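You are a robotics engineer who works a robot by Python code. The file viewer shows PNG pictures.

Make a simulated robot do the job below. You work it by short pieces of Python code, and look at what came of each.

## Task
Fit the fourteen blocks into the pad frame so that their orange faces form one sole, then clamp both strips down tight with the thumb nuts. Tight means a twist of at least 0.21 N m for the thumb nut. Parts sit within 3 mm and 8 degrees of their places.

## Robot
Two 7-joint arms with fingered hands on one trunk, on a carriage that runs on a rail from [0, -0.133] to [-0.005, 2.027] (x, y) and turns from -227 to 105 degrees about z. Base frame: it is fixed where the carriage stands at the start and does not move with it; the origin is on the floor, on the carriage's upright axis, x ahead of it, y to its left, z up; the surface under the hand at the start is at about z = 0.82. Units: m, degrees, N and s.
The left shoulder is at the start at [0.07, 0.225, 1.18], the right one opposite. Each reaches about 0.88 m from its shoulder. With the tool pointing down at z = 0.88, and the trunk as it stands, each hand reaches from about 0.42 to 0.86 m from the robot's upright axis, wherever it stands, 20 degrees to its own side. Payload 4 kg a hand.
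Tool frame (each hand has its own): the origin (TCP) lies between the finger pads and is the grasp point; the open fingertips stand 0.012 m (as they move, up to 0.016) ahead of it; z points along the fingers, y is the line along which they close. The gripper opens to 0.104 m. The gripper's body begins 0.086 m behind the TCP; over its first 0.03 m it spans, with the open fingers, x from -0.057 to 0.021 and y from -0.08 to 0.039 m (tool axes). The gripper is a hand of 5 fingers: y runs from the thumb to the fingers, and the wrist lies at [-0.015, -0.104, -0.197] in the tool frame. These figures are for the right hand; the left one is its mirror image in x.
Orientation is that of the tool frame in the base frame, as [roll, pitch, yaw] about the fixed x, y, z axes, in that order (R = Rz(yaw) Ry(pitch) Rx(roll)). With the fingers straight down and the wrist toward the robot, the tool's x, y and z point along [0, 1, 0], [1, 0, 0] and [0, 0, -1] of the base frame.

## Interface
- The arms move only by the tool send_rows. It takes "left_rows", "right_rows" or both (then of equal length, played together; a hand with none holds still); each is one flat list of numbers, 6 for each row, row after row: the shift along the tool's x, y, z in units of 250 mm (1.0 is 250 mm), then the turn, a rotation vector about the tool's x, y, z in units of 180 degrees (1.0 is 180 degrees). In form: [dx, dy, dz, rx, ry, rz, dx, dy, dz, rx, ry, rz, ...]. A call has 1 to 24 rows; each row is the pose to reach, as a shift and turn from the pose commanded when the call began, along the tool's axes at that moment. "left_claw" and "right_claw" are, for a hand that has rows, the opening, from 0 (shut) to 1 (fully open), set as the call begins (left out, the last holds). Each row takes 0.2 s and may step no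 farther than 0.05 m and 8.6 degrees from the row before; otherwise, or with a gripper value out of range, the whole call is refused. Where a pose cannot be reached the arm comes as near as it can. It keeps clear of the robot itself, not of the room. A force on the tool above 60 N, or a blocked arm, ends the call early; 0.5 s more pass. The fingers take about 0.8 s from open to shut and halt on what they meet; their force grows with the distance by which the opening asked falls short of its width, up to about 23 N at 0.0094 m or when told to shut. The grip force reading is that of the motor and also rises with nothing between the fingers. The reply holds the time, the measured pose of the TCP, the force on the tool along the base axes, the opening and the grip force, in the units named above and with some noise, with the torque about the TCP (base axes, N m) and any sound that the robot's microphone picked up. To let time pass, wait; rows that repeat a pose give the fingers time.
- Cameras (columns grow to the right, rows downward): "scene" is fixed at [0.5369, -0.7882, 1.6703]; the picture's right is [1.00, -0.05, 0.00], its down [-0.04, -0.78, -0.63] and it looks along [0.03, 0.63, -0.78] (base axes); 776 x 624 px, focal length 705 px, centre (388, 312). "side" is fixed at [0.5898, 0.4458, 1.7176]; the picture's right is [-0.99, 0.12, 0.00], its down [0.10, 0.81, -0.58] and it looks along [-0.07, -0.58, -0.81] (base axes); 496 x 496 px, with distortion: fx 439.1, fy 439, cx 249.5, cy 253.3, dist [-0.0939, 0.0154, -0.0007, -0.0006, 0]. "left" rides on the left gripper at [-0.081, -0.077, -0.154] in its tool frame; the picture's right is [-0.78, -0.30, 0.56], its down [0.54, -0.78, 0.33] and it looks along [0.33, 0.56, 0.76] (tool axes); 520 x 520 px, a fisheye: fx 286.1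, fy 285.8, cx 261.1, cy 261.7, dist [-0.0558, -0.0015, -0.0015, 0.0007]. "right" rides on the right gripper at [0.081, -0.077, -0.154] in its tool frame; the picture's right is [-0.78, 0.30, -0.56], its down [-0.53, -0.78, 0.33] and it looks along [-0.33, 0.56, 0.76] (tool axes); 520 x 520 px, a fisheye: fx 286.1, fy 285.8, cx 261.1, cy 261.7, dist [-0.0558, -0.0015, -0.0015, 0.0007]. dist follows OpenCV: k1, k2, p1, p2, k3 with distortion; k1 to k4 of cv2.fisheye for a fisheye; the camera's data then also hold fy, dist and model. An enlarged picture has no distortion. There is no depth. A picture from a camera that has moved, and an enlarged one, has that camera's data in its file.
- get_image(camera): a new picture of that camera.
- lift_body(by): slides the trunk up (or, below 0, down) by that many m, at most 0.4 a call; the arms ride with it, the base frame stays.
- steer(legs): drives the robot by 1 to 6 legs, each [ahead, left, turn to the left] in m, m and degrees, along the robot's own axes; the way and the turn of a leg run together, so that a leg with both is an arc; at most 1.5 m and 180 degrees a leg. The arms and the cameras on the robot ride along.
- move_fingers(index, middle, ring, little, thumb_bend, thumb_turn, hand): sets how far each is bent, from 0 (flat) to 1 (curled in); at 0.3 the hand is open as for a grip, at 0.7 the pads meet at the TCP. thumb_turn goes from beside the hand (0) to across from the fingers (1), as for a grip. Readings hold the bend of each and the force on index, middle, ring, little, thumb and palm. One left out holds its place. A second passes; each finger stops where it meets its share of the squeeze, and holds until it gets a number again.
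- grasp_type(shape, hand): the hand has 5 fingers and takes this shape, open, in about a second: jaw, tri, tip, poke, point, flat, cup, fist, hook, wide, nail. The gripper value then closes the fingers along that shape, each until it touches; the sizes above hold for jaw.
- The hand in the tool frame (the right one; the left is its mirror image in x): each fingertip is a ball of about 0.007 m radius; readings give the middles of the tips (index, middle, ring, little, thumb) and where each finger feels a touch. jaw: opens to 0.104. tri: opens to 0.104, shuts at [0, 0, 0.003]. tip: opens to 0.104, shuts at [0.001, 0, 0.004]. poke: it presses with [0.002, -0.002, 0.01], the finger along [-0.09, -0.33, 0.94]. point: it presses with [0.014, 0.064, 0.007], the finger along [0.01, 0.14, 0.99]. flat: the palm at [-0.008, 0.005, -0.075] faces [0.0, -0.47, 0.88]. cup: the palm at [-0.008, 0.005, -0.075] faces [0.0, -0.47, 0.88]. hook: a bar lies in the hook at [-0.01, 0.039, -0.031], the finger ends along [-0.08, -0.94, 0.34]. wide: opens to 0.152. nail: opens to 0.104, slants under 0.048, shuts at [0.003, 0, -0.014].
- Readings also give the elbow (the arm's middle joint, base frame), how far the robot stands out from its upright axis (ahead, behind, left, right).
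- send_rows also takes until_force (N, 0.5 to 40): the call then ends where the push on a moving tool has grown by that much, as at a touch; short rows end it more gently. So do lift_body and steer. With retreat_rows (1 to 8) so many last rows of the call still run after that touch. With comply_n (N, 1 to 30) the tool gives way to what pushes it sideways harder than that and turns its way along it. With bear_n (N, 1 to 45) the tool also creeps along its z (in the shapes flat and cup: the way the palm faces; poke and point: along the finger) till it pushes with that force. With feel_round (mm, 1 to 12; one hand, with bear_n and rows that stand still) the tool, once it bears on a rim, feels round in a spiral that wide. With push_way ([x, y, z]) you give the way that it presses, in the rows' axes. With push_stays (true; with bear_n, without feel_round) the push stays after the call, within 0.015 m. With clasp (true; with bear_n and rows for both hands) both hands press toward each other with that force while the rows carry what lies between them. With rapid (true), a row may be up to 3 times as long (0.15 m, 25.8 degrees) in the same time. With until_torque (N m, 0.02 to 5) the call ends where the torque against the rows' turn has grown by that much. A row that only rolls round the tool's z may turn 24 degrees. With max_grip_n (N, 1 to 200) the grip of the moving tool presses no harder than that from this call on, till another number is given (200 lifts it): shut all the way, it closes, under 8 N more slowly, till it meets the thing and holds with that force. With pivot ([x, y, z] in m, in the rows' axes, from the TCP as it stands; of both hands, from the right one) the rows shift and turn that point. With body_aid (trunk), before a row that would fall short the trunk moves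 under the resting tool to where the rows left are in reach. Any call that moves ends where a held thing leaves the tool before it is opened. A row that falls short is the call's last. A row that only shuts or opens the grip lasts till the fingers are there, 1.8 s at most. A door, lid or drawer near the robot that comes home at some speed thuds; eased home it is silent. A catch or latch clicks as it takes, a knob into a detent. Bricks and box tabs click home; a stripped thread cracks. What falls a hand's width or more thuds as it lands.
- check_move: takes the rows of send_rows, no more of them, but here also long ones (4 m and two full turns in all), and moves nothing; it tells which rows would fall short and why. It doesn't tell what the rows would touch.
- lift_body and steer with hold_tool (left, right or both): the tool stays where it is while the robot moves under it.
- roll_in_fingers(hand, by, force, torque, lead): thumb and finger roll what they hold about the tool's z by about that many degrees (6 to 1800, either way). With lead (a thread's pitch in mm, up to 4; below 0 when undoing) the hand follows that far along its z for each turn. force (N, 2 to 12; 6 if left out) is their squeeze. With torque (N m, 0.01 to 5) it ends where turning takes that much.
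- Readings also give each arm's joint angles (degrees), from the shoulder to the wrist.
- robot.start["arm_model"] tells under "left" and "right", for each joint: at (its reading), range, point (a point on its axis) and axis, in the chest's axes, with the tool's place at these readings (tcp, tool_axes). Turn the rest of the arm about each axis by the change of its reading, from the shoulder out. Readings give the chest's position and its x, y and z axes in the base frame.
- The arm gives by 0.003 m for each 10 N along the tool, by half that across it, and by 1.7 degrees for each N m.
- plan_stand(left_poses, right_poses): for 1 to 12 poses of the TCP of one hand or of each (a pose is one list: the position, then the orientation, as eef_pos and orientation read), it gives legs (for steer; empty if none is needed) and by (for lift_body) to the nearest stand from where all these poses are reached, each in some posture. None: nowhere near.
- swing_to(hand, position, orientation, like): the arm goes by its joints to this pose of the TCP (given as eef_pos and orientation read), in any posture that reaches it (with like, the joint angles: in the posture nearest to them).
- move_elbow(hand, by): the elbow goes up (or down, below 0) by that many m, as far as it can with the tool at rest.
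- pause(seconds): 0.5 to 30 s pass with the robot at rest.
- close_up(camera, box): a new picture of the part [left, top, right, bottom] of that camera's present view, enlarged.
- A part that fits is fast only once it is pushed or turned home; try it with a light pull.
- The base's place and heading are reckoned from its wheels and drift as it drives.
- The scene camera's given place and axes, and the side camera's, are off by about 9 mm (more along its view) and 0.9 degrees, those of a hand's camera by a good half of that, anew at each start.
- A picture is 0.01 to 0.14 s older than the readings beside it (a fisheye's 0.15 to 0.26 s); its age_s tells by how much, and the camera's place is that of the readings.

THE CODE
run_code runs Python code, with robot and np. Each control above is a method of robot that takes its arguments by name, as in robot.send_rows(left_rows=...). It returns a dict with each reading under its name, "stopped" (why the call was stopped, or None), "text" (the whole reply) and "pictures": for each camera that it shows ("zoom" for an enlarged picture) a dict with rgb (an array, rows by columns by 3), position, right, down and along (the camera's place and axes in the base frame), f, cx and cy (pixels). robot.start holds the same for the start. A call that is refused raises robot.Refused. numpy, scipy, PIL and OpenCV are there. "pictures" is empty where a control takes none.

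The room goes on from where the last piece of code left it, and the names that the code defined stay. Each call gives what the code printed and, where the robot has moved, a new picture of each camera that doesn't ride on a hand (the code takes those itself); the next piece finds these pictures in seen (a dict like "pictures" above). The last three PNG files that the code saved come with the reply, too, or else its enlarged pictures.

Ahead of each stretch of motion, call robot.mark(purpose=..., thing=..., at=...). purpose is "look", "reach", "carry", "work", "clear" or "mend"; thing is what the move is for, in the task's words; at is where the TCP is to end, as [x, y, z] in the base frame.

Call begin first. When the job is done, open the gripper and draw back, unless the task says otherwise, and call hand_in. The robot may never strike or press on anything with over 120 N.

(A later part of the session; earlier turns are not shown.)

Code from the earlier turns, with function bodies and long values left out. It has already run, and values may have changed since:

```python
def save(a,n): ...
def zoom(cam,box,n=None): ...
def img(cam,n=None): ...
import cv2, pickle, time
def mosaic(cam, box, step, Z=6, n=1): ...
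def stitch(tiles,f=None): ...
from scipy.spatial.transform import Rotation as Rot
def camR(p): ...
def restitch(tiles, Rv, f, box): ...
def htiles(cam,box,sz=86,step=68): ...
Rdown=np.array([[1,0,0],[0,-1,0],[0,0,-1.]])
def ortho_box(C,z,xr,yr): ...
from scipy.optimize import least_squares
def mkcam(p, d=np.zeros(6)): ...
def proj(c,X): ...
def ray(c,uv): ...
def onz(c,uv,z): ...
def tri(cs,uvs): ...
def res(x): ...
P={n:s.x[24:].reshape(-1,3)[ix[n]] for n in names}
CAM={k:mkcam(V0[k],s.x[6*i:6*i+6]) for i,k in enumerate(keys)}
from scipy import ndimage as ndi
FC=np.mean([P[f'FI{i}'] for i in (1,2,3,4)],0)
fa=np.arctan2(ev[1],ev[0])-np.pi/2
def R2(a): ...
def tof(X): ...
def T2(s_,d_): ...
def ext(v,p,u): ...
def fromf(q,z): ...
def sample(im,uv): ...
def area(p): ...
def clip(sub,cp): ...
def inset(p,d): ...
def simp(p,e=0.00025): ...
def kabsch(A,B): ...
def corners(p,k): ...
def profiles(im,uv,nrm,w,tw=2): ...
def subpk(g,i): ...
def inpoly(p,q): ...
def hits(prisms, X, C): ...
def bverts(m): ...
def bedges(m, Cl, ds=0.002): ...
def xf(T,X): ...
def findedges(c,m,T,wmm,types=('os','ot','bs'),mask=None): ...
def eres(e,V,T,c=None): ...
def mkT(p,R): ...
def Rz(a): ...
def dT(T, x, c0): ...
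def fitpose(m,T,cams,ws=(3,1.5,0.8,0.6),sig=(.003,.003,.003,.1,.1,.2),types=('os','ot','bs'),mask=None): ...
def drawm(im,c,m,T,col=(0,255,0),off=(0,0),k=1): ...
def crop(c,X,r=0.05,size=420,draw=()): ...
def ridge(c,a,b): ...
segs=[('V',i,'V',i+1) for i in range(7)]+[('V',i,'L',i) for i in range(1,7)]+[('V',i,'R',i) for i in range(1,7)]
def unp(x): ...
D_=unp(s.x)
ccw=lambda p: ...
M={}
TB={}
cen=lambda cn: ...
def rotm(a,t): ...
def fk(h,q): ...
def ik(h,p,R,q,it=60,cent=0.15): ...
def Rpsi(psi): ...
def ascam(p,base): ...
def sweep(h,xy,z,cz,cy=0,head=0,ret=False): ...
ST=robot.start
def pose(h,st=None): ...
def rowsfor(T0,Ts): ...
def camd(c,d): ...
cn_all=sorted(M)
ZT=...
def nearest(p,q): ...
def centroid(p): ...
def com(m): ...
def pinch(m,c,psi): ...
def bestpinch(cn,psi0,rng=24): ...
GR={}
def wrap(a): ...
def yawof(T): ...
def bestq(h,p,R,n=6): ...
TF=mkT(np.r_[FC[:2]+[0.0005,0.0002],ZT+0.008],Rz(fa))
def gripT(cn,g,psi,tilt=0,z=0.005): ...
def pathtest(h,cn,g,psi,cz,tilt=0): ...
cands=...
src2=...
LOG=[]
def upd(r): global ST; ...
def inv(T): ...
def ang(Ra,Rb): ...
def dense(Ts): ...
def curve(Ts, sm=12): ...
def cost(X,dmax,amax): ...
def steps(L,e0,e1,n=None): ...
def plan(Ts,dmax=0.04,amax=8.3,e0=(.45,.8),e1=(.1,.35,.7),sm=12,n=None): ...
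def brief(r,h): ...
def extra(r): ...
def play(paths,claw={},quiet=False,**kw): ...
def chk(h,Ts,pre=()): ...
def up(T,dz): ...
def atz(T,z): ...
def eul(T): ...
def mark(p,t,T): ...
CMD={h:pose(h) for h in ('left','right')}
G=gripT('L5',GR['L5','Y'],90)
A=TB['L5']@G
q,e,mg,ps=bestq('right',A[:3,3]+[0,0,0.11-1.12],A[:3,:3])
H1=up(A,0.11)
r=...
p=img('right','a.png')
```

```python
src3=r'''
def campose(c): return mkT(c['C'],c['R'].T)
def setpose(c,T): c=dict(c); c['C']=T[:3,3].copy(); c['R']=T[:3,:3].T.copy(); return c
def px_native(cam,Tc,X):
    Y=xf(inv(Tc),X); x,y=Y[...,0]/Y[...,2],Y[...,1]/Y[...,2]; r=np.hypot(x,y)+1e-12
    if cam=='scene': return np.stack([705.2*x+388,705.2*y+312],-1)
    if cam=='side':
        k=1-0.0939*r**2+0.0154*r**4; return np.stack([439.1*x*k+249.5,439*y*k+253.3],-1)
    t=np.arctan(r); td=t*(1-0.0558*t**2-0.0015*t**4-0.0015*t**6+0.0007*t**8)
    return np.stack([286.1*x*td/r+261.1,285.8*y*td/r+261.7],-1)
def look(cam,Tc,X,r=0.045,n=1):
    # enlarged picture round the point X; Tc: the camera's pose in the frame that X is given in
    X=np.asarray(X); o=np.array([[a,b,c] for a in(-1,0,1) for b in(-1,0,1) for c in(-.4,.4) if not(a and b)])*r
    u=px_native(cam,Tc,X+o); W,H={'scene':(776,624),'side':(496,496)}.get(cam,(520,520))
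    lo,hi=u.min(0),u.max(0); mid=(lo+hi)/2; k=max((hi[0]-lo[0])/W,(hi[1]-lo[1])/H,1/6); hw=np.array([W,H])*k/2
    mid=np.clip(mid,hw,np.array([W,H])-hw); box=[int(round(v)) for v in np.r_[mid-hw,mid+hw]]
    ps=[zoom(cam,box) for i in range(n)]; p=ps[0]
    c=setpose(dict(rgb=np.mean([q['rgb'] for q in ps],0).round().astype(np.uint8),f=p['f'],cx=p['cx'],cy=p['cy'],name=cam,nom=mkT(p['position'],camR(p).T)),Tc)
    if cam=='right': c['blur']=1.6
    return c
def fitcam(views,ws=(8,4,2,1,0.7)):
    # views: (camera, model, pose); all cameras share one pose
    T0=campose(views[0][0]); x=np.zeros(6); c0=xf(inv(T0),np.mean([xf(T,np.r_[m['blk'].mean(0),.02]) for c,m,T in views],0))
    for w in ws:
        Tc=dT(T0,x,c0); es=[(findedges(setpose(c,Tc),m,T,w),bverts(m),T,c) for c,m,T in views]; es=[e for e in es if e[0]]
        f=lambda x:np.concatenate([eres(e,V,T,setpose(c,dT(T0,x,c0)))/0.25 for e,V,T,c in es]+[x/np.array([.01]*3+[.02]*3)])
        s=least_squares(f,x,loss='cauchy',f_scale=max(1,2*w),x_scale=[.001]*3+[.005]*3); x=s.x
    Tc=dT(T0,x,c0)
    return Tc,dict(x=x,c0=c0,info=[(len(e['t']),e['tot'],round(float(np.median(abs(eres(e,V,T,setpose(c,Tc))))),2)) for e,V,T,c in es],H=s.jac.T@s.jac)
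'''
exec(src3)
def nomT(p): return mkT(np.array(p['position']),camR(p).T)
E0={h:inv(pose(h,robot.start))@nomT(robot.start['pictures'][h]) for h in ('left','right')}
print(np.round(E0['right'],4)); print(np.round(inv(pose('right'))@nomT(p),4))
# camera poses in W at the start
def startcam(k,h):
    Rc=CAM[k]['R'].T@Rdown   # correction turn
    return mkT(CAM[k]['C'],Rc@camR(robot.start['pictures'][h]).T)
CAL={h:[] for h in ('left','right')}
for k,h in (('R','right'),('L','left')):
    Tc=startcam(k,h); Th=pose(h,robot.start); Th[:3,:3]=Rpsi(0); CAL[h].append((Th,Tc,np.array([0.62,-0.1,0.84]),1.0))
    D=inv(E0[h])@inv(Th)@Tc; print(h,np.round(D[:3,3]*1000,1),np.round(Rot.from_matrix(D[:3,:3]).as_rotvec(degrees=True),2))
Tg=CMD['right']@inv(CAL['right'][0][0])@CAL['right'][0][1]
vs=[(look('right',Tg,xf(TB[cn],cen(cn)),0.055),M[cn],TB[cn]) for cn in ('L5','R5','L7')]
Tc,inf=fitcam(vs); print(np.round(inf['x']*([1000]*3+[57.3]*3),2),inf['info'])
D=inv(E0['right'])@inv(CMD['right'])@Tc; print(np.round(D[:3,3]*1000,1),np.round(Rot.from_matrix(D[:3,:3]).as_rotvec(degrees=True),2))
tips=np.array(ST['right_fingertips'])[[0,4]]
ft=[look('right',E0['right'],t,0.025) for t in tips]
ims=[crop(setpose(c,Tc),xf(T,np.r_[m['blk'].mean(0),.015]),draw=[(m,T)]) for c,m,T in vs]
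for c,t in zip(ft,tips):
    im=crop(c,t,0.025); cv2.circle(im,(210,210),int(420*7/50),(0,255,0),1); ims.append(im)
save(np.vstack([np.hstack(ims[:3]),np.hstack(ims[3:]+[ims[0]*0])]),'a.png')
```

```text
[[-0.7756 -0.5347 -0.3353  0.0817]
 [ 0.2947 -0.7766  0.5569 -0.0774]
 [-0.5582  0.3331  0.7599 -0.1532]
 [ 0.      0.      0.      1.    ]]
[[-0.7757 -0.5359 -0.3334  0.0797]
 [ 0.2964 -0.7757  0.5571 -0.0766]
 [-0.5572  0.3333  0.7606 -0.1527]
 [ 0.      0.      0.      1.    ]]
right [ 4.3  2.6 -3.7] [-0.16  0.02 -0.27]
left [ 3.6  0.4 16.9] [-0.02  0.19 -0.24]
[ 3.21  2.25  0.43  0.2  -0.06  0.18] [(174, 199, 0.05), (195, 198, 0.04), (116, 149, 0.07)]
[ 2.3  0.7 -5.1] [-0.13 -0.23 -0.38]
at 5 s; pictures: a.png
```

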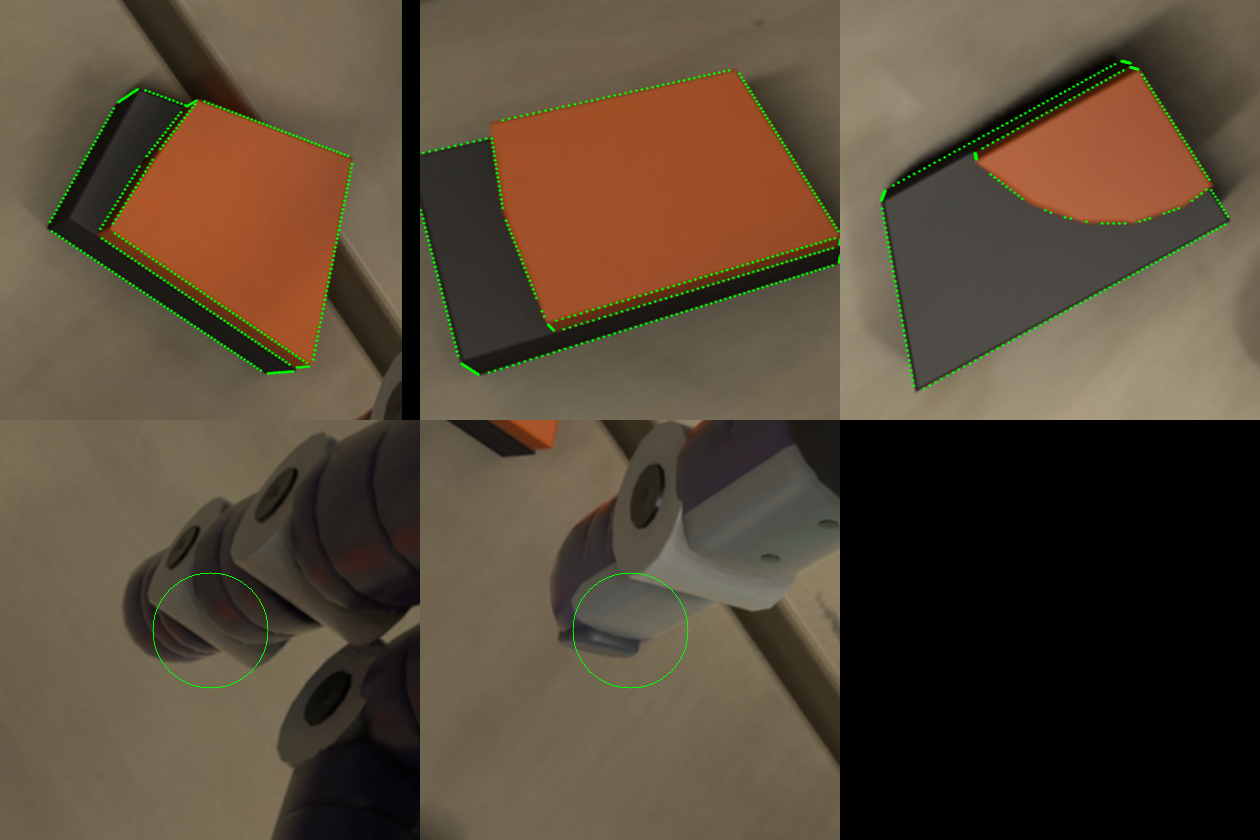

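```python
for h,sg in (('right',1),('left',-1)):
    E0[h][:3,3]=[0.081*sg,-0.077,-0.154]
E0['left'][:3,:3]=np.diag([-1,1,1])@E0['right'][:3,:3]@np.diag([-1,1,1])
src4=r'''
PIV=np.array([0.6,-0.1,0.84])
def W2B(T,x=None):
    x=XS if x is None else x
    R=Rot.from_rotvec(x[3:6]).as_matrix(); return mkT(PIV+x[:3]+(1+x[6])*R@(T[:3,3]-PIV),R@T[:3,:3])
def B2W(T,x=None):
    x=XS if x is None else x
    R=Rot.from_rotvec(x[3:6]).as_matrix(); return mkT(PIV+R.T@(T[:3,3]-PIV-x[:3])/(1+x[6]),R.T@T[:3,:3])
def v2T(x): return mkT(x[:3],Rot.from_rotvec(x[3:6]).as_matrix())
def T2v(T): return np.r_[T[:3,3],Rot.from_matrix(T[:3,:3]).as_rotvec()]
def pv(T): return np.round(T2v(T)*([1000]*3+[57.3]*3),2)
def calib(show=True):
    global XS,EH
    def f(x,split=False):
        E={'right':E0['right']@v2T(x[7:13]),'left':E0['left']@v2T(x[13:19])}; r=[]; rr=[]
        for h in CAL:
            for Th,Tc,X,w in CAL[h]:
                D=inv(Th)@W2B(Tc,x)@inv(E[h]); v=T2v(D); rr.append((h,pv(D))); r.append(v/np.array([.0005]*3+[.0025]*3)/w)
        for h,t,d,s_ in TIPOBS:
            y=xf(inv(E[h]),t); r.append((y/np.linalg.norm(y)-d)*np.linalg.norm(y)/s_)
        for pw,zb,s_ in ZOBS: r.append([(W2B(mkT(pw,np.eye(3)),x)[2,3]-zb)/s_])
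        r.append(x/np.array([.004]*3+[.001,.001,.005,.005]+[.004,.004,.009,.007,.007,.007]*2))
        return rr if split else np.concatenate(r)
    s=least_squares(f,np.zeros(19),x_scale=1e-3,loss='soft_l1',f_scale=2); x=s.x; XS=x[:7]
    EH={'right':E0['right']@v2T(x[7:13]),'left':E0['left']@v2T(x[13:19])}
    if show:
        print('sim',np.round(XS*([1000]*3+[57.3]*3+[100]),2),'sd',np.round(np.sqrt(np.diag(np.linalg.inv(s.jac.T@s.jac)))[:7]*([1000]*3+[57.3]*3+[100]),2))
        for h in EH: print(h,pv(inv(E0[h])@EH[h]))
        for a in f(x,True)[-show:]: print(a)
def hpose(h):
    # best guess of the true tool pose: commanded and measured
    d=T2v(inv(CMD[h])@pose(h)); return CMD[h]@v2T(d*0.5)
def hcam(h): return B2W(hpose(h)@EH[h])
def gapc(w): return float(np.clip(w/0.104,0,1))
'''
exec(src4)
TIPOBS=[]; ZOBS=[]
for c,t,uv in zip(ft,tips,[(182,183),(190,180)]):
    ppm=c['f']/((t-c['C'])@c['R'][2]); u=proj(c,t)+(np.array(uv)-210)/(420/0.05)*ppm; d=np.array([(u[0]-c['cx'])/c['f'],(u[1]-c['cy'])/c['f'],1])
    TIPOBS.append(('right',t,d/np.linalg.norm(d),0.0015))
CAL['right'].append((hpose('right'),Tc,None,1.0))
calib(3)
A=W2B(TB['L5']@gripT('L5',GR['L5','Y'],90,z=0.005))
H2=up(A,0.012)
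Lp_=mkT([0.56,0.30,1.02],Rpsi(-30))
pr_=plan([CMD['right'],H2],dmax=0.025); pl_=plan([CMD['left'],Lp_]); n=max(len(pr_),len(pl_))
pr_=plan([CMD['right'],H2],dmax=0.025,n=n); pl_=plan([CMD['left'],Lp_],n=n)
print(n,chk('left',pl_),chk('right',pr_))
r=play({'right':pr_,'left':pl_},claw={'right':gapc(GR['L5','Y']['w']+0.014)})
print(r['right_fingertips'])
```

```text
sim [-0.77  1.17  1.46 -0.    0.01 -0.25 -0.07] sd [1.51 1.31 1.74 0.05 0.05 0.18 0.24]
right [ 1.66  2.34 -6.12 -0.29  0.03 -0.1 ]
left [ 2.35  0.43 16.22  0.06  0.4  -0.06]
('left', array([-0.01,  0.01,  0.05,  0.01, -0.03,  0.01]))
('right', array([-0.23, -0.06, -0.04, -0.03, -0.05,  0.04]))
('right', array([ 0.16, -0.16,  0.02,  0.06,  0.04, -0.04]))
8 every row is in reach every row is in reach
right t=7.5 stop=None pos=[0.6349, -0.4749, 0.8643] ori=[-179.9, 0.0, 27.0] F=[-0.4, -0.6, 0.7] M=[0.02, -0.01, -0.01] gap=0.0551 ff=[0.0, 0.0, 0.0, 0.0, 0.0, 0.1] q=[62.4, 51.8, -52.3, 80.0, 33.7, -95.4, 78.1] off [-0.7  0.4 -0.9] 0.11
left t=7.5 stop=None pos=[0.5605, 0.2996, 1.0187] ori=[179.9, 0.3, 60.0] F=[-0.6, 0.2, 0.9] M=[0.0, -0.01, -0.01] gap=0.1035 ff=[0.1, 0.1, 0.0, 0.0, 0.0, 0.1] q=[73.1, 61.2, -46.4, 101.6, 83.6, -82.8, 5.8] off [ 0.5 -0.4 -1.3] 0.32
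{"left joints allow a turn about the tool's z of": [130.0, -180.0], "right joints allow a turn about the tool's z of": [70.0, -140.0]}
[[0.0004, 0.036, 0.0039], [-0.0088, -0.0038, -0.0468], [-0.0249, -0.0068, -0.0548], [-0.0358, -0.0094, -0.062], [0.0007, -0.0362, 0.003]]
at 8 s; pictures: scene, side
```

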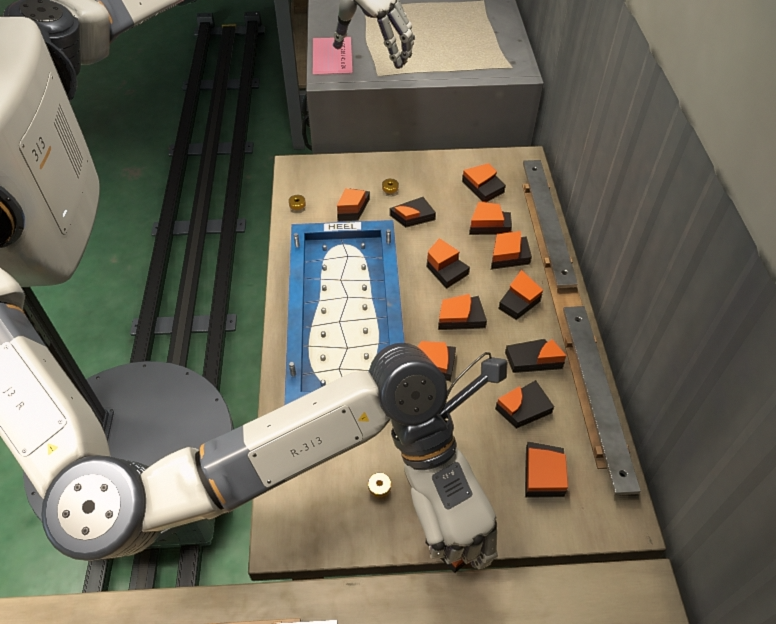

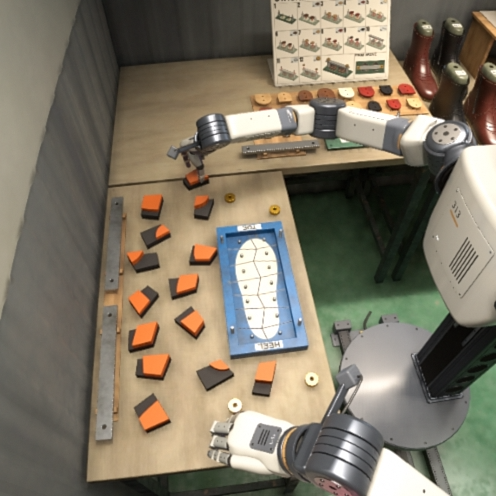

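```python
def ballsdraw(im,c,X,r,size,Th,tips):
    u=proj(c,X); ppm=c['f']/((X-c['C'])@c['R'][2]); k=size/(2*r*ppm); off=u-r*ppm
    for t in tips:
        w=xf(Th,t); p=(proj(c,w)-off)*k; cv2.circle(im,(int(p[0]),int(p[1])),int(0.007*c['f']/((w-c['C'])@c['R'][2])*k),(0,255,255),1)
    return im
def views(h,X,r=0.05,which='SDH'):
    o={}
    for k in which:
        if k=='H': o[k]=look(h,hcam(h),X,r)
        else: o[k]=look({'S':'scene','D':'side'}[k],campose(CAM[k]),X,r)
    return o
def show(vs,X,draw=(),r=0.05,size=520,h=None,name='a.png'):
    ims=[]
    for c in vs.values():
        im=crop(c,X,r,size,draw)
        if h: ballsdraw(im,c,X,r,size,B2W(hpose(h)),np.array(ST[h+'_fingertips'])[[0,4]])
        ims.append(im)
    save(np.hstack(ims),name)
X=xf(TB['L5'],cen('L5'))+[0,0,0.015]
vs=views('right',X,0.06)
Tg=hcam('right')
v2=[(vs['H'],M['L5'],TB['L5'])]+[(look('right',Tg,xf(TB[cn],cen(cn)),0.05),M[cn],TB[cn]) for cn in ('R5',)]
Tc,inf=fitcam(v2,(3,1.5,0.7)); print(np.round(inf['x']*([1000]*3+[57.3]*3),2),inf['info'])
CAL['right'].append((hpose('right'),Tc,None,1.0)); calib(4)
vs['H']=setpose(vs['H'],Tc)
show(vs,X,[(M['L5'],TB['L5'])],0.06,600,'right')
```

```text
[-0.71  0.38  0.6   0.11 -0.02 -0.11] [(114, 199, 0.06), (197, 198, 0.03)]
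sim [-0.59  1.29  0.95 -0.01  0.   -0.24  0.04] sd [1.49 1.12 1.69 0.05 0.05 0.18 0.19]
right [ 1.82  2.34 -6.17 -0.32  0.01 -0.08]
left [ 2.16  0.62 16.35  0.06  0.41 -0.07]
('left', array([-0.01,  0.  ,  0.05,  0.01, -0.04,  0.01]))
('right', array([-0.25, -0.05, -0.06, -0.06, -0.08,  0.  ]))
('right', array([ 0.43,  0.2 ,  0.21,  0.02,  0.02, -0.08]))
('right', array([-0.24, -0.4 , -0.18,  0.06,  0.05,  0.07]))
at 8 s; pictures: a.png
```

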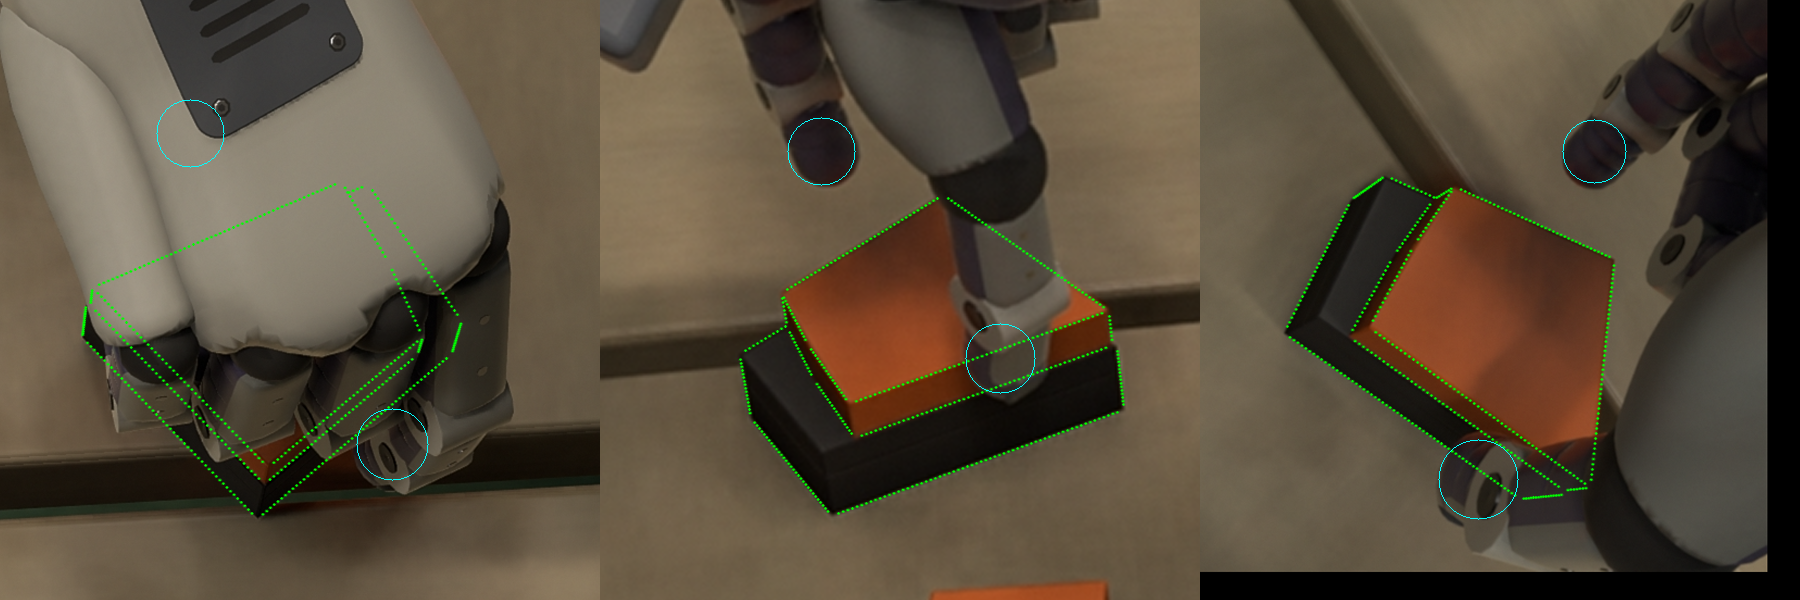

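```python
FV=[look(nm,campose(CAM[k]),xf(TF,[0,v,0]),0.07) for nm,k in (('scene','S'),('side','D')) for v in (0.09,0,-0.09)]
def ridge2(c,T,a,b):
    t=np.linspace(.12,.85,25); X=xf(T,np.c_[a+(b-a)*t[:,None],np.zeros(25)]); uv=proj(c,X); tg=uv[-1]-uv[0]; tg/=np.linalg.norm(tg)
    n=np.array([-tg[1],tg[0]]); s,pr=profiles(c['rgb'],uv,np.tile(n,(25,1)),11); out=[]
    for k in range(25):
        p=ndi.gaussian_filter1d(pr[k,:,2],1.5); bg=min(p[:4].mean(),p[-4:].mean()); g=bg-p; i=np.argmax(g)
        if bg>70 and g[i]>0.3*bg and abs(p[:4].mean()-p[-4:].mean())<15: out.append(uv[k]+n*(s[0]+.5*subpk(g,i)))
    return np.array(out).reshape(-1,2)
ob=[(c,si,ridge2(c,TF,D_[a][i],D_[b][j])) for c in FV+[CAM['L']] for si,(a,i,b,j) in enumerate(segs)]
ob=[o for o in ob if len(o[2])>8]
def f(x,sp=False):
    T=dT(TF,x,np.zeros(3)); D=unp(x[7:]); r=[]
    for c,si,uv in ob:
        a,i,b,j=segs[si]; u=proj(c,xf(T,np.c_[np.array([D[a][i],D[b][j]])*(1+x[6]),[0,0]])); e=u[1]-u[0]; e/=np.linalg.norm(e)
        r.append((uv-u[0])@[-e[1],e[0]]/(c['f']/np.linalg.norm(c['C']-T[:3,3]))*1e4)
    if sp: return r
    return np.concatenate(r+[x[7:]/0.00003,x[3:5]/0.0001])
s=least_squares(f,np.zeros(33),loss='cauchy',x_scale=1e-4); x=s.x
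print(np.round(x[:7]*([1000]*3+[57.3]*3+[100]),2),np.round(x[7:]*1000,2),np.median(abs(s.fun)))
rr=f(x,True)
for c in FV+[CAM['L']]: print(c.get('name'),[ (si,round(float(np.median(r))/10,2)) for (c2,si,uv),r in zip(ob,rr) if c2 is c])
TF=dT(TF,x,np.zeros(3)); FS=1+x[6]; D2=unp(x[7:]); print(pv(TF),ZT)
cells2={}
for r_ in range(7):
    for sd in 'LR': cells2[f'{sd}{r_+1}']=np.array([D2['V'][r_],D2['V'][r_+1],D2[sd][r_+1],D2[sd][r_]])*FS
print('FI',np.round(xf(inv(TF),[P[f'FI{i}'] for i in range(1,5)])*1000,1).tolist())
print('T',np.round(xf(inv(TF),[P[f'T{i}'] for i in range(1,5)])*1000,1).tolist())
```

```text
[ 0.23 -0.08  0.14  0.01 -0.   -0.    0.28] [-0.08 -0.    0.01  0.01  0.    0.01 -0.   -0.01 -0.01  0.06  0.05  0.02
 -0.01 -0.02 -0.02 -0.02  0.02  0.02  0.   -0.01 -0.05  0.01  0.01  0.02
 -0.01 -0.  ] 0.20462190146079828
scene [(0, -0.02), (1, -0.01), (2, 0.0), (3, -0.01), (7, -0.0), (8, -0.01), (9, -0.0), (13, -0.01), (14, -0.01), (15, -0.0)]
scene [(1, -0.01), (2, -0.0), (3, -0.01), (4, -0.01), (5, -0.01), (8, 0.01), (9, 0.01), (10, 0.01), (11, 0.01), (14, -0.01), (15, -0.01), (16, -0.01), (17, 0.0)]
scene [(3, 0.0), (4, -0.0), (5, -0.0), (10, 0.01), (11, 0.01), (12, -0.0), (16, -0.01), (17, 0.0), (18, -0.01)]
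side [(0, -0.04), (1, -0.06), (2, -0.03), (3, -0.06), (7, -0.08), (8, -0.04), (9, -0.03), (13, 0.05), (14, 0.03), (15, 0.02), (16, 0.0)]
side [(1, 0.02), (2, -0.0), (3, 0.01), (4, -0.01), (5, -0.03), (7, 0.07), (8, 0.06), (9, 0.04), (10, 0.02), (11, 0.01), (12, -0.03), (14, -0.07), (15, -0.04), (16, -0.02), (17, 0.0), (18, 0.0)]
side [(3, 0.02), (4, -0.0), (5, -0.01), (6, -0.03), (9, 0.04), (10, 0.03), (11, 0.01), (12, 0.02), (16, -0.03), (17, -0.02), (18, -0.02)]
None [(0, 0.07), (1, 0.09), (2, 0.04), (3, 0.02), (4, 0.04), (5, 0.04), (6, 0.03), (7, 0.01), (8, -0.03), (9, -0.03), (10, -0.03), (11, -0.03), (12, 0.0), (13, -0.02), (14, 0.02), (15, 0.02), (16, 0.03), (17, 0.03), (18, 0.02)]
[ 5.0615e+02 -1.0510e+02  8.2729e+02  1.0000e-02 -0.0000e+00  3.6000e-01] 0.8191515297874434
FI [[-63.6, 154.5, 18.0], [63.2, 154.2, 17.9], [63.1, -153.8, 18.3], [-63.6, -154.1, 17.6]]
T [[-74.0, 124.9, 43.6], [73.8, 125.1, 43.6], [74.0, -124.7, 43.7], [-74.0, -124.5, 43.2]]
at 8 s; pictures: 129_zoom.png, 130_zoom.png, 131_zoom.png
```

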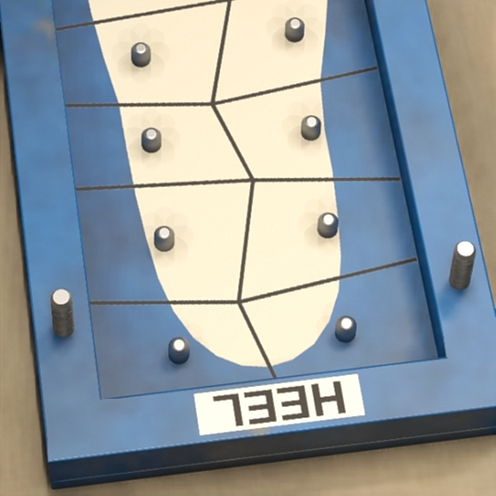

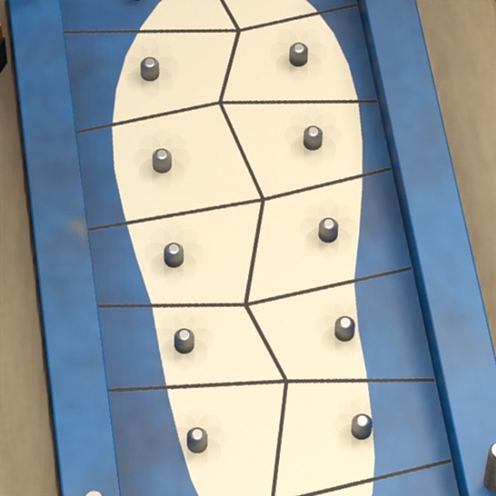

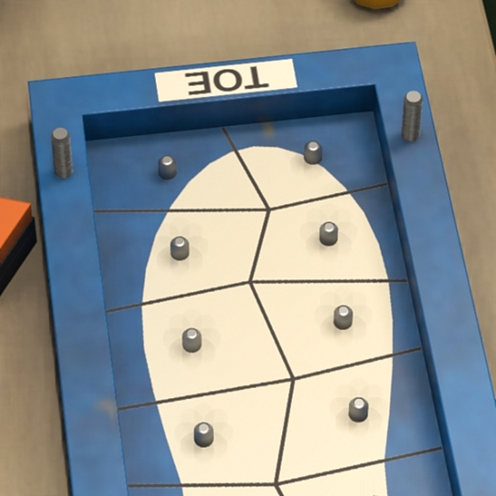

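```python
SEAT={}
for cn in cn_all:
    c=ccw(cells2[cn]); e=np.roll(c,-1,0)-c; nn=np.c_[-e[:,1],e[:,0]]/np.linalg.norm(e,axis=1)[:,None]; c0=cen(cn)
    def f(x):
        b=xf(dT(np.eye(4),np.r_[x[:2],0,0,0,x[2]],c0),np.c_[M[cn]['blk'],np.zeros(4)])[:,:2]
        return np.r_[np.sum((b-c)*nn,1),np.sum((np.roll(b,-1,0)-c)*nn,1)]*1000-0.55
    s=least_squares(f,np.zeros(3),x_scale=1e-3); SEAT[cn]=TF@dT(np.eye(4),np.r_[s.x[:2],0,0,0,s.x[2]],c0)
src5=r'''
def shut(h,n=12,rows=1):
    return play({h:[CMD[h]]*rows},claw={h:0.0},max_grip_n=n)
def inhand(h,cn,Tg,which='SDH',name='a.png',ws=(3,1.5,0.8,0.6)):
    # block pose in W from the cameras; the hand camera's own pose is free within its error
    X=xf(Tg,cen(cn)); vs=views(h,X,0.05,which); m=M[cn]; V=bverts(m); c0=cen(cn); out={}
    if 'H' in vs:
        out['H'],iH=fitpose(m,Tg,[vs['H']],ws,sig=(.003,.003,.003,.06,.06,.1)); print('H',pv(inv(Tg@v2T(np.r_[c0,0,0,0]))@out['H']@v2T(np.r_[c0,0,0,0])),iH['info'],'sd',np.round(iH['sd']*([1000]*3+[57]*3),2))
        Tg=out['H']
    fx=[vs[k] for k in vs if k!='H']
    if fx:
        out['F'],iF=fitpose(m,Tg,fx,(2,1,0.6),sig=(.001,.001,.001,.006,.006,.006) if 'H' in vs else (.003,.003,.003,.05,.05,.05)); print('F-H',np.round(iF['x']*([1000]*3+[57.3]*3),2),iF['info'],'sd',np.round(iF['sd']*([1000]*3+[57]*3),2))
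        out['nF']=[i[0] if i else 0 for i in iF['info']]; out['sdF']=iF['sd']
    ims=[crop(c,X,0.05,500,[(m,out['H' if k=='H' else 'F'])]) for k,c in vs.items()]
    save(np.hstack(ims),name); out['vs']=vs
    return out
def seaterr(cn,T):
    c0=cen(cn); c0[2]=0; d=xf(T,c0)-xf(SEAT[cn],c0); w=Rot.from_matrix(T[:3,:3]@SEAT[cn][:3,:3].T).as_rotvec(degrees=True)
    return np.round(np.r_[d*1000,w],2)
'''
exec(src5)
cn='L5'; h='right'
G=gripT(cn,GR[cn,'Y'],90,z=0.0005); A=W2B(TB[cn]@G)
r=play({h:plan([CMD[h],A],dmax=0.008,e0=(.7,),e1=(.4,))})
r=shut(h,12); print(r['right_fingertips'],[ (k,v) for k,v in r.items() if 'touch' in k])
mark('carry','block',W2B(SEAT[cn]@G))
r=play({h:plan([CMD[h],up(A,0.05)],dmax=0.02)})
o=inhand(h,cn,B2W(hpose(h))@inv(G))
print(seaterr(cn,o['H']),seaterr(cn,o['F']))
```

```text
right t=8.9 stop=None pos=[0.6369, -0.4752, 0.8469] ori=[-179.9, 0.0, 27.0] F=[-0.4, -0.1, 0.0] M=[0.02, 0.0, -0.02] gap=0.0551 ff=[0.0, 0.0, 0.0, 0.0, 0.1, 0.0] q=[61.1, 51.7, -53.5, 79.1, 33.5, -93.2, 79.4] off [ 1.   0.4 -1.4] 0.11
{"right joints allow a turn about the tool's z of": [70.0, -130.0]}
right t=10.4 stop=None pos=[0.6371, -0.4751, 0.847] ori=[-179.9, 0.0, 27.0] F=[0.8, 0.7, -0.8] M=[-0.01, 0.02, 0.03] gap=0.0345 ff=[5.2, 0.0, 0.0, 0.0, 5.2, 0.0] q=[61.1, 51.7, -53.5, 79.1, 33.5, -93.2, 79.4] off [ 1.2  0.5 -1.3] 0.11
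{'left_mean force': [0.0, -0.18, 0.06], 'right_mean force': [0.14, 0.03, 0.15], 'right_touch': [[-0.0013, 0.0202, 0.0041], None, None, None, [-0.0009, -0.0214, 0.0031]], "right joints allow a turn about the tool's z of": [70.0, -130.0]}
[[0.0002, 0.0247, 0.0039], [-0.0087, -0.0041, -0.0521], [-0.0242, -0.0069, -0.0605], [-0.0357, -0.008, -0.0657], [0.0, -0.0274, 0.0027]] [('right_touch', [[-0.0013, 0.0202, 0.0041], None, None, None, [-0.0009, -0.0214, 0.0031]])]
right t=11.9 stop=None pos=[0.6355, -0.4753, 0.8985] ori=[-179.9, 0.0, 27.0] F=[0.5, 0.8, -0.6] M=[0.03, 0.02, 0.04] gap=0.0358 ff=[11.2, 0.1, 0.0, 0.1, 11.3, 0.0] q=[65.6, 51.7, -51.8, 80.0, 34.4, -98.4, 76.2] off [-0.4  0.3  0.2] 0.11
{'right_touch': [[-0.0015, 0.0196, 0.004], None, None, None, [-0.0001, -0.0215, 0.003]], "right joints allow a turn about the tool's z of": [70.0, -140.0]}
H [ 1.09 -0.45  0.52  0.29 -0.34 -0.16] [(80, 199, 0.03)] sd [0.08 0.2  0.38 0.19 0.23 0.19]
F-H [ 0.5   0.39 -0.02  0.09 -0.01 -0.09] [(45, 214, 0.02), (124, 199, 0.05)] sd [0.05 0.05 0.06 0.16 0.13 0.11]
[ 166.71 -323.37   42.48   -0.38   -0.42 -153.28] [ 1.6722e+02 -3.2294e+02  4.2460e+01 -3.3000e-01 -3.1000e-01 -1.5337e+02]
at 12 s; pictures: scene, side, a.png
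```

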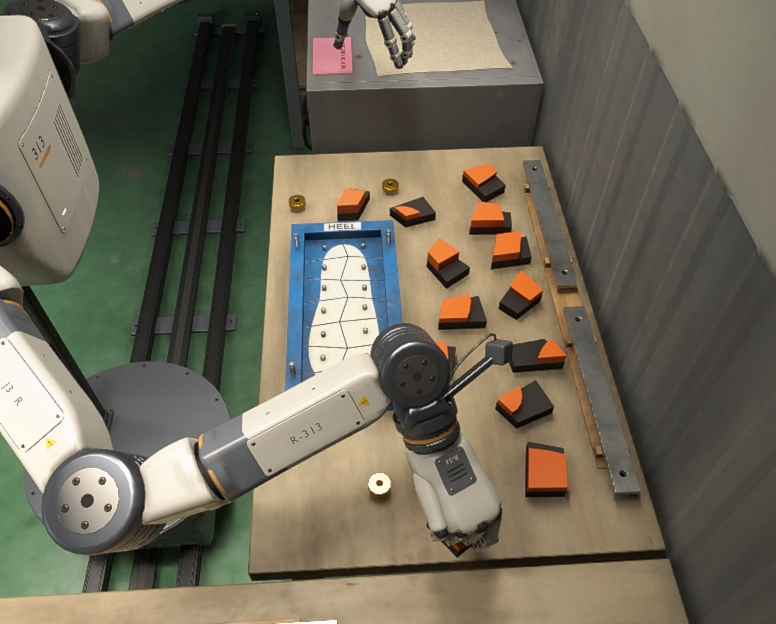

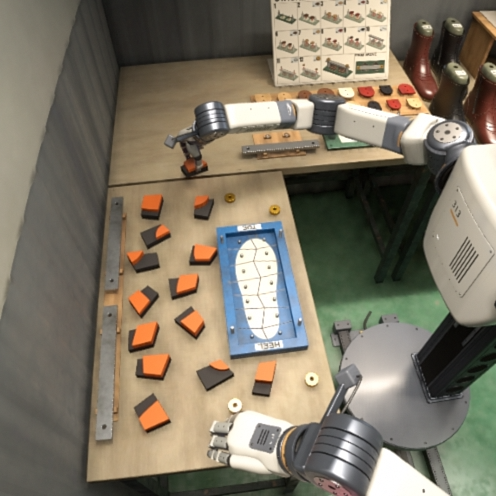

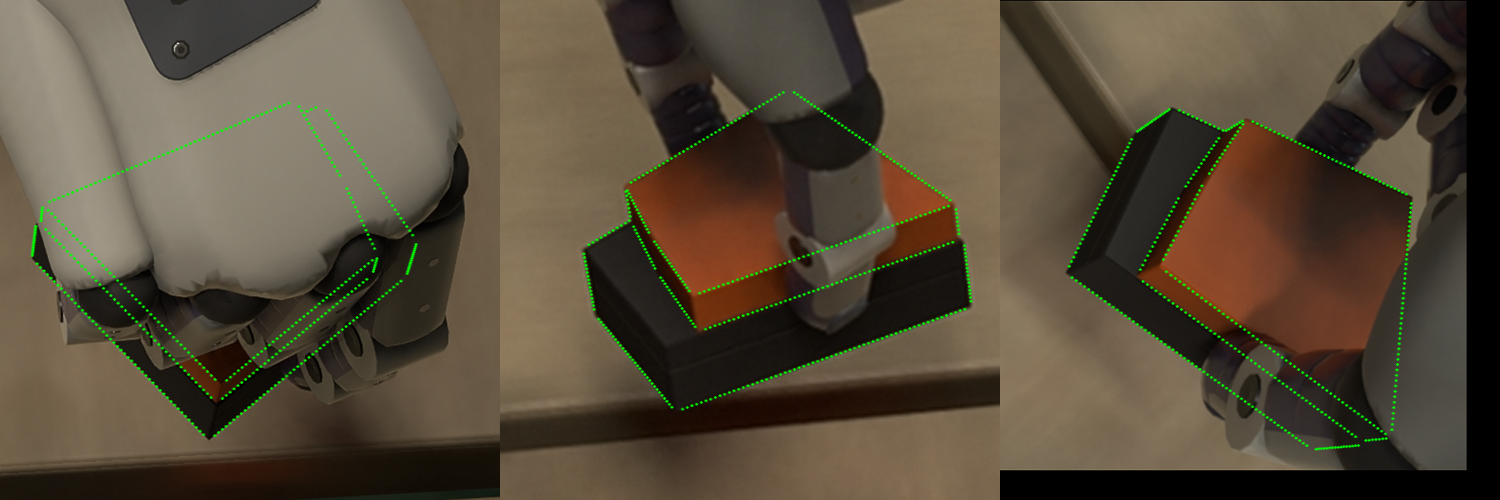

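```python
src6=r'''
def psiof(T): return np.degrees(np.arctan2(T[1,1],T[0,1]))
def via(A,B,zc,h,za=None,zb=None,n=8):
    # from A up, across at the height zc and down to B; the heading turns the way the arm allows
    c=40 if h=='right' else -40
    pa,pb=c+wrap(psiof(A)-c),c+wrap(psiof(B)-c); dl=np.radians(pb-pa)
    res=Rot.from_matrix((Rz(dl)@A[:3,:3]).T@B[:3,:3]).as_rotvec()
    za=max(A[2,3],zc-0.012) if za is None else za; zb=max(B[2,3],zc-0.012) if zb is None else zb
    W=[A]
    for t in np.linspace(0,1,n+1):
        p=A[:3,3]*(1-t)+B[:3,3]*t; base=za*(1-t)+zb*t; p[2]=base+max(0,zc-(za+zb)/2)*np.sin(np.pi*t)**0.7 if 0<t<1 else base
        T=mkT(p,Rz(dl*t)@A[:3,:3]@Rot.from_rotvec(res*t).as_matrix())
        if np.abs(T-W[-1]).max()>1e-4: W.append(T)
    if np.abs(B-W[-1]).max()>1e-4: W.append(B)
    else: W[-1]=B
    return W
'''
exec(src6)
Gm=inv(o['F'])@B2W(hpose(h))      # tool in the block's frame
B=W2B(up(SEAT[cn],0.023)@Gm)
pp=plan(via(CMD[h],B,0.925,h),sm=8); print(len(pp),chk(h,pp))
print(np.round([np.r_[T[:3,3],psiof(T)] for T in pp],3))
```

```text
23 every row is in reach
[[  0.634  -0.472   0.913 -61.288]
 [  0.627  -0.458   0.916 -54.972]
 [  0.619  -0.442   0.918 -47.077]
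 [  0.611  -0.425   0.92  -39.182]
 [  0.603  -0.408   0.921 -31.286]
 [  0.594  -0.391   0.923 -23.391]
 [  0.586  -0.374   0.923 -15.496]
 [  0.578  -0.357   0.924  -7.601]
 [  0.57   -0.34    0.925   0.295]
 [  0.561  -0.324   0.925   8.19 ]
 [  0.553  -0.307   0.925  16.085]
 [  0.545  -0.29    0.925  23.981]
 [  0.537  -0.273   0.924  31.876]
 [  0.528  -0.256   0.924  39.771]
 [  0.52   -0.239   0.923  47.666]
 [  0.512  -0.223   0.922  55.562]
 [  0.503  -0.206   0.92   63.457]
 [  0.495  -0.189   0.919  71.352]
 [  0.487  -0.172   0.917  79.248]
 [  0.479  -0.155   0.914  87.143]
 [  0.475  -0.148   0.896  90.344]
 [  0.475  -0.148   0.883  90.354]
 [  0.475  -0.148   0.879  90.354]]
at 12 s; pictures: scene, side
```

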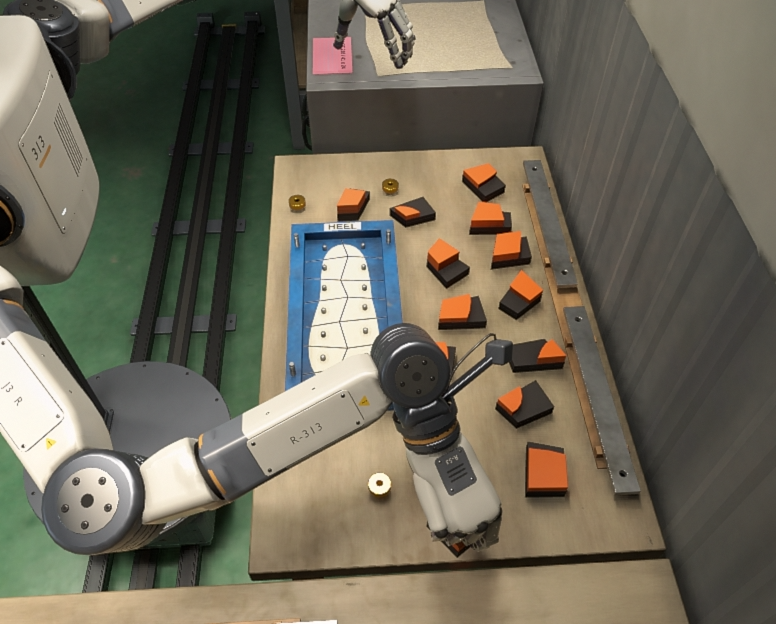

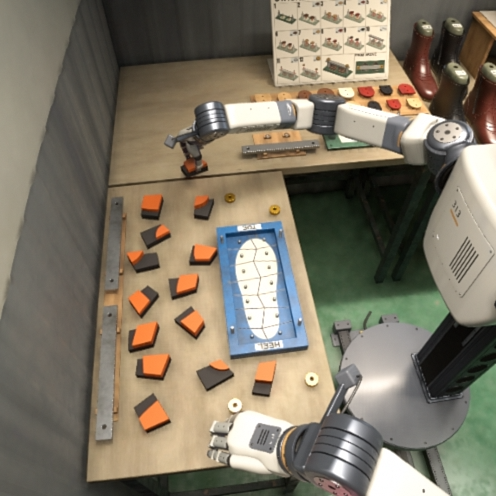

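```python
def extra(r):
    return {k:r[k] for k in r if k not in robot.start and k!='pictures' and 'allow a turn' not in k and 'mean force' not in k}
r=play({h:pp})
o=inhand(h,cn,B2W(hpose(h))@inv(Gm))
print(seaterr(cn,o['H']),seaterr(cn,o['F']))
Tc=o['F']@inv(o['H'])@campose(o['vs']['H'])
CAL[h].append((hpose(h),Tc,None,1.0)); calib(5)
```

```text
right t=16.9 stop=None pos=[0.474, -0.1474, 0.8796] ori=[-179.8, -0.4, -179.6] F=[0.2, -1.3, -1.0] M=[0.01, 0.0, -0.01] gap=0.0358 ff=[11.2, 0.0, 0.0, 0.1, 11.1, 0.0] q=[58.2, 49.0, -52.1, 107.6, 97.7, -79.4, -39.4] off [-1.3  1.   0.8] 0.12
{'right_touch': [[-0.0006, 0.019, 0.0038], None, None, None, [-0.0009, -0.0223, 0.0027]]}
H [ 0.8   0.2  -0.17  0.04 -0.21  0.11] [(117, 199, 0.04)] sd [0.08 0.12 0.21 0.23 0.15 0.14]
F-H [-1.12 -1.45  1.6  -0.   -0.07 -0.01] [(55, 184, 0.04), (106, 215, 0.04)] sd [0.04 0.04 0.05 0.16 0.13 0.08]
[ 0.16  0.69 23.21  0.05 -0.16  0.13] [-0.92 -0.76 24.81  0.05 -0.23  0.12]
sim [ 0.1   2.49  0.68 -0.05 -0.01 -0.28  0.26] sd [0.64 0.55 1.64 0.05 0.04 0.11 0.15]
right [ 1.43  1.75 -7.27 -0.34  0.06 -0.06]
left [ 0.42  1.17 16.73  0.1   0.43 -0.06]
('left', array([ 0.02,  0.01,  0.04,  0.01, -0.05,  0.02]))
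('right', array([-0.15,  0.13, -0.12, -0.06, -0.08,  0.  ]))
('right', array([ 0.37,  0.16,  0.5 , -0.  ,  0.05, -0.08]))
('right', array([-0.3 , -0.39,  0.32,  0.04,  0.07,  0.07]))
('right', array([ 0.1 , -0.13, -0.89,  0.05, -0.05,  0.01]))
at 17 s; pictures: scene, side, a.png
```

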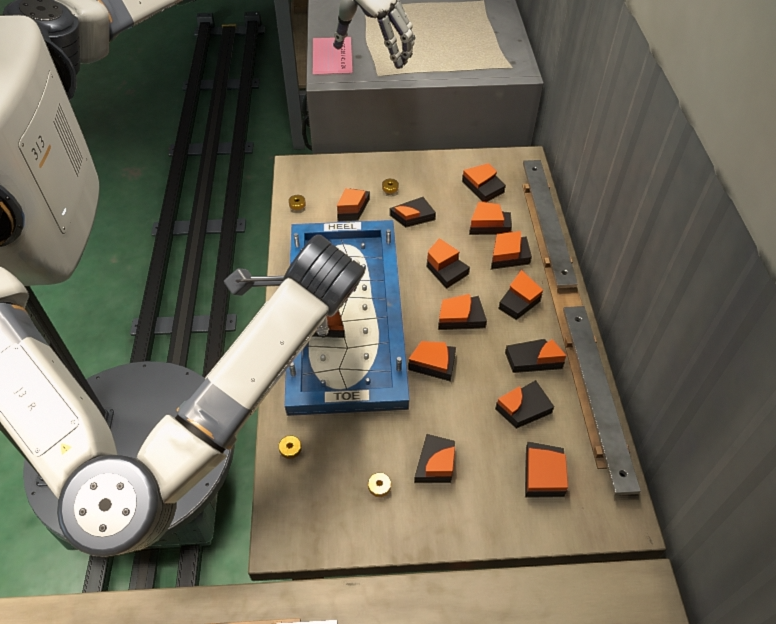

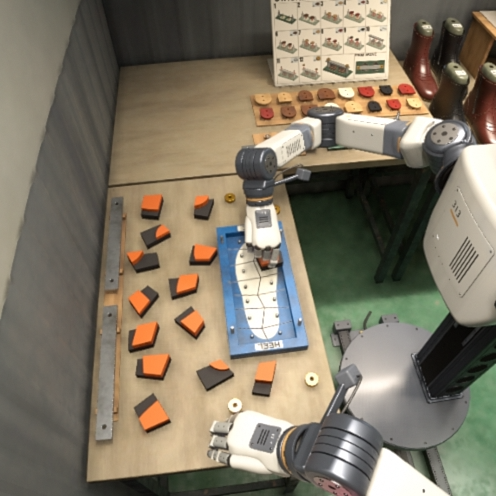

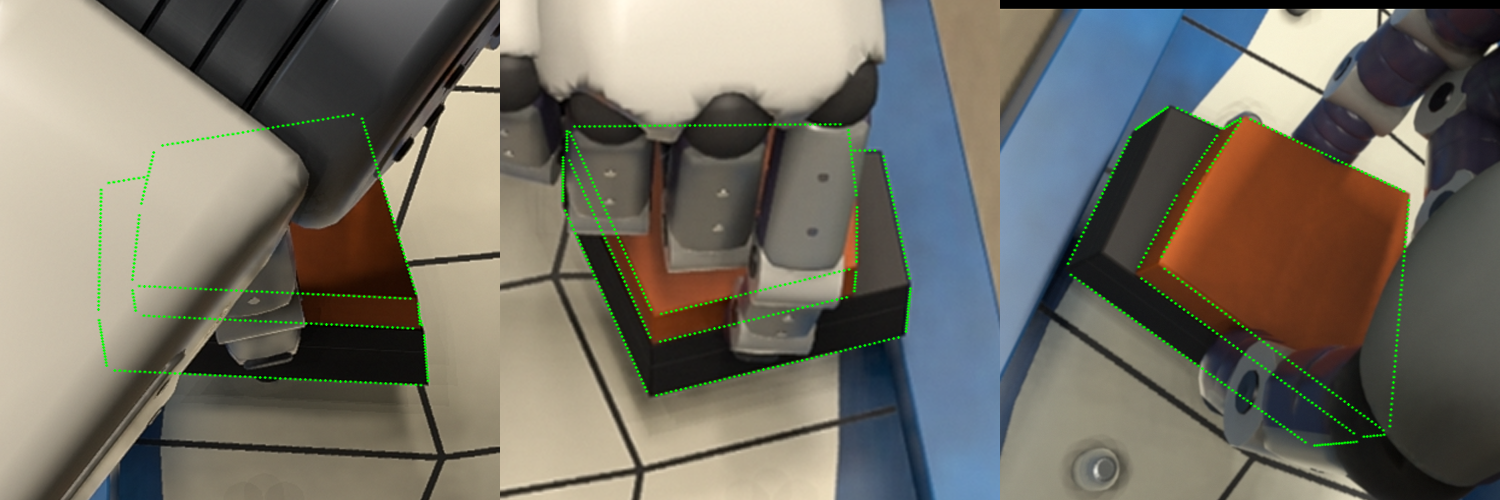

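```python
def shiftcmd(h,Tnow,Tgoal):
    # commanded pose that takes the held thing from Tnow to Tgoal (both in W)
    return W2B(Tgoal@inv(Tnow)@B2W(CMD[h]))
def insert(h,cn,Tb,zend=-0.001,f=4,zfix=0.003):
    z0=seaterr(cn,Tb)[2]/1000
    W=[CMD[h],shiftcmd(h,Tb,up(SEAT[cn],z0-zfix)),shiftcmd(h,Tb,up(SEAT[cn],zend))]
    pp=plan(W,dmax=0.004,e0=(.7,),e1=(.5,),sm=0)
    return play({h:pp},until_force=f)
Gm=inv(o['F'])@B2W(hpose(h))
r=insert(h,cn,o['F'])
o=inhand(h,cn,B2W(hpose(h))@inv(Gm))
print(seaterr(cn,o['H']),seaterr(cn,o['F']))
```

```text
right t=19.4 stop=stopped in row 8 (right hand): the force on the tool changed by as much as was asked; the commanded pose now lies on the row's line, as far along as the tool got pos=[0.476, -0.1471, 0.8554] ori=[-179.8, -0.4, -179.6] F=[-2.7, -0.2, 0.7] M=[-0.02, 0.01, -0.01] gap=0.0362 ff=[11.7, 0.0, 0.1, 0.0, 11.4, 0.0] q=[55.6, 48.7, -52.9, 106.6, 95.9, -77.4, -41.6] off [-0.4  0.5  2.4] 0.22
{'right_touch': [[-0.0003, 0.0187, 0.0046], None, None, None, [-0.0004, -0.0211, 0.0026]], 'stopped in row 8 (right hand)': "the force on the tool changed by as much as was asked; the commanded pose now lies on the row's line, as far along as the tool got"}
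H [-1.01 -1.01  1.33 -2.18  0.   -0.69] [(103, 199, 0.08)] sd [0.1  0.16 0.29 0.31 0.28 0.17]
F-H [ 1.44 -0.2  -2.83  0.92 -0.61  0.26] [(56, 184, 0.07), (85, 215, 0.13)] sd [0.04 0.05 0.07 0.21 0.2  0.11]
[-0.63 -1.55  2.38 -2.12 -0.19 -0.55] [ 1.11 -1.31 -0.45 -1.2  -0.8  -0.31]
at 19 s; pictures: scene, side, a.png
```

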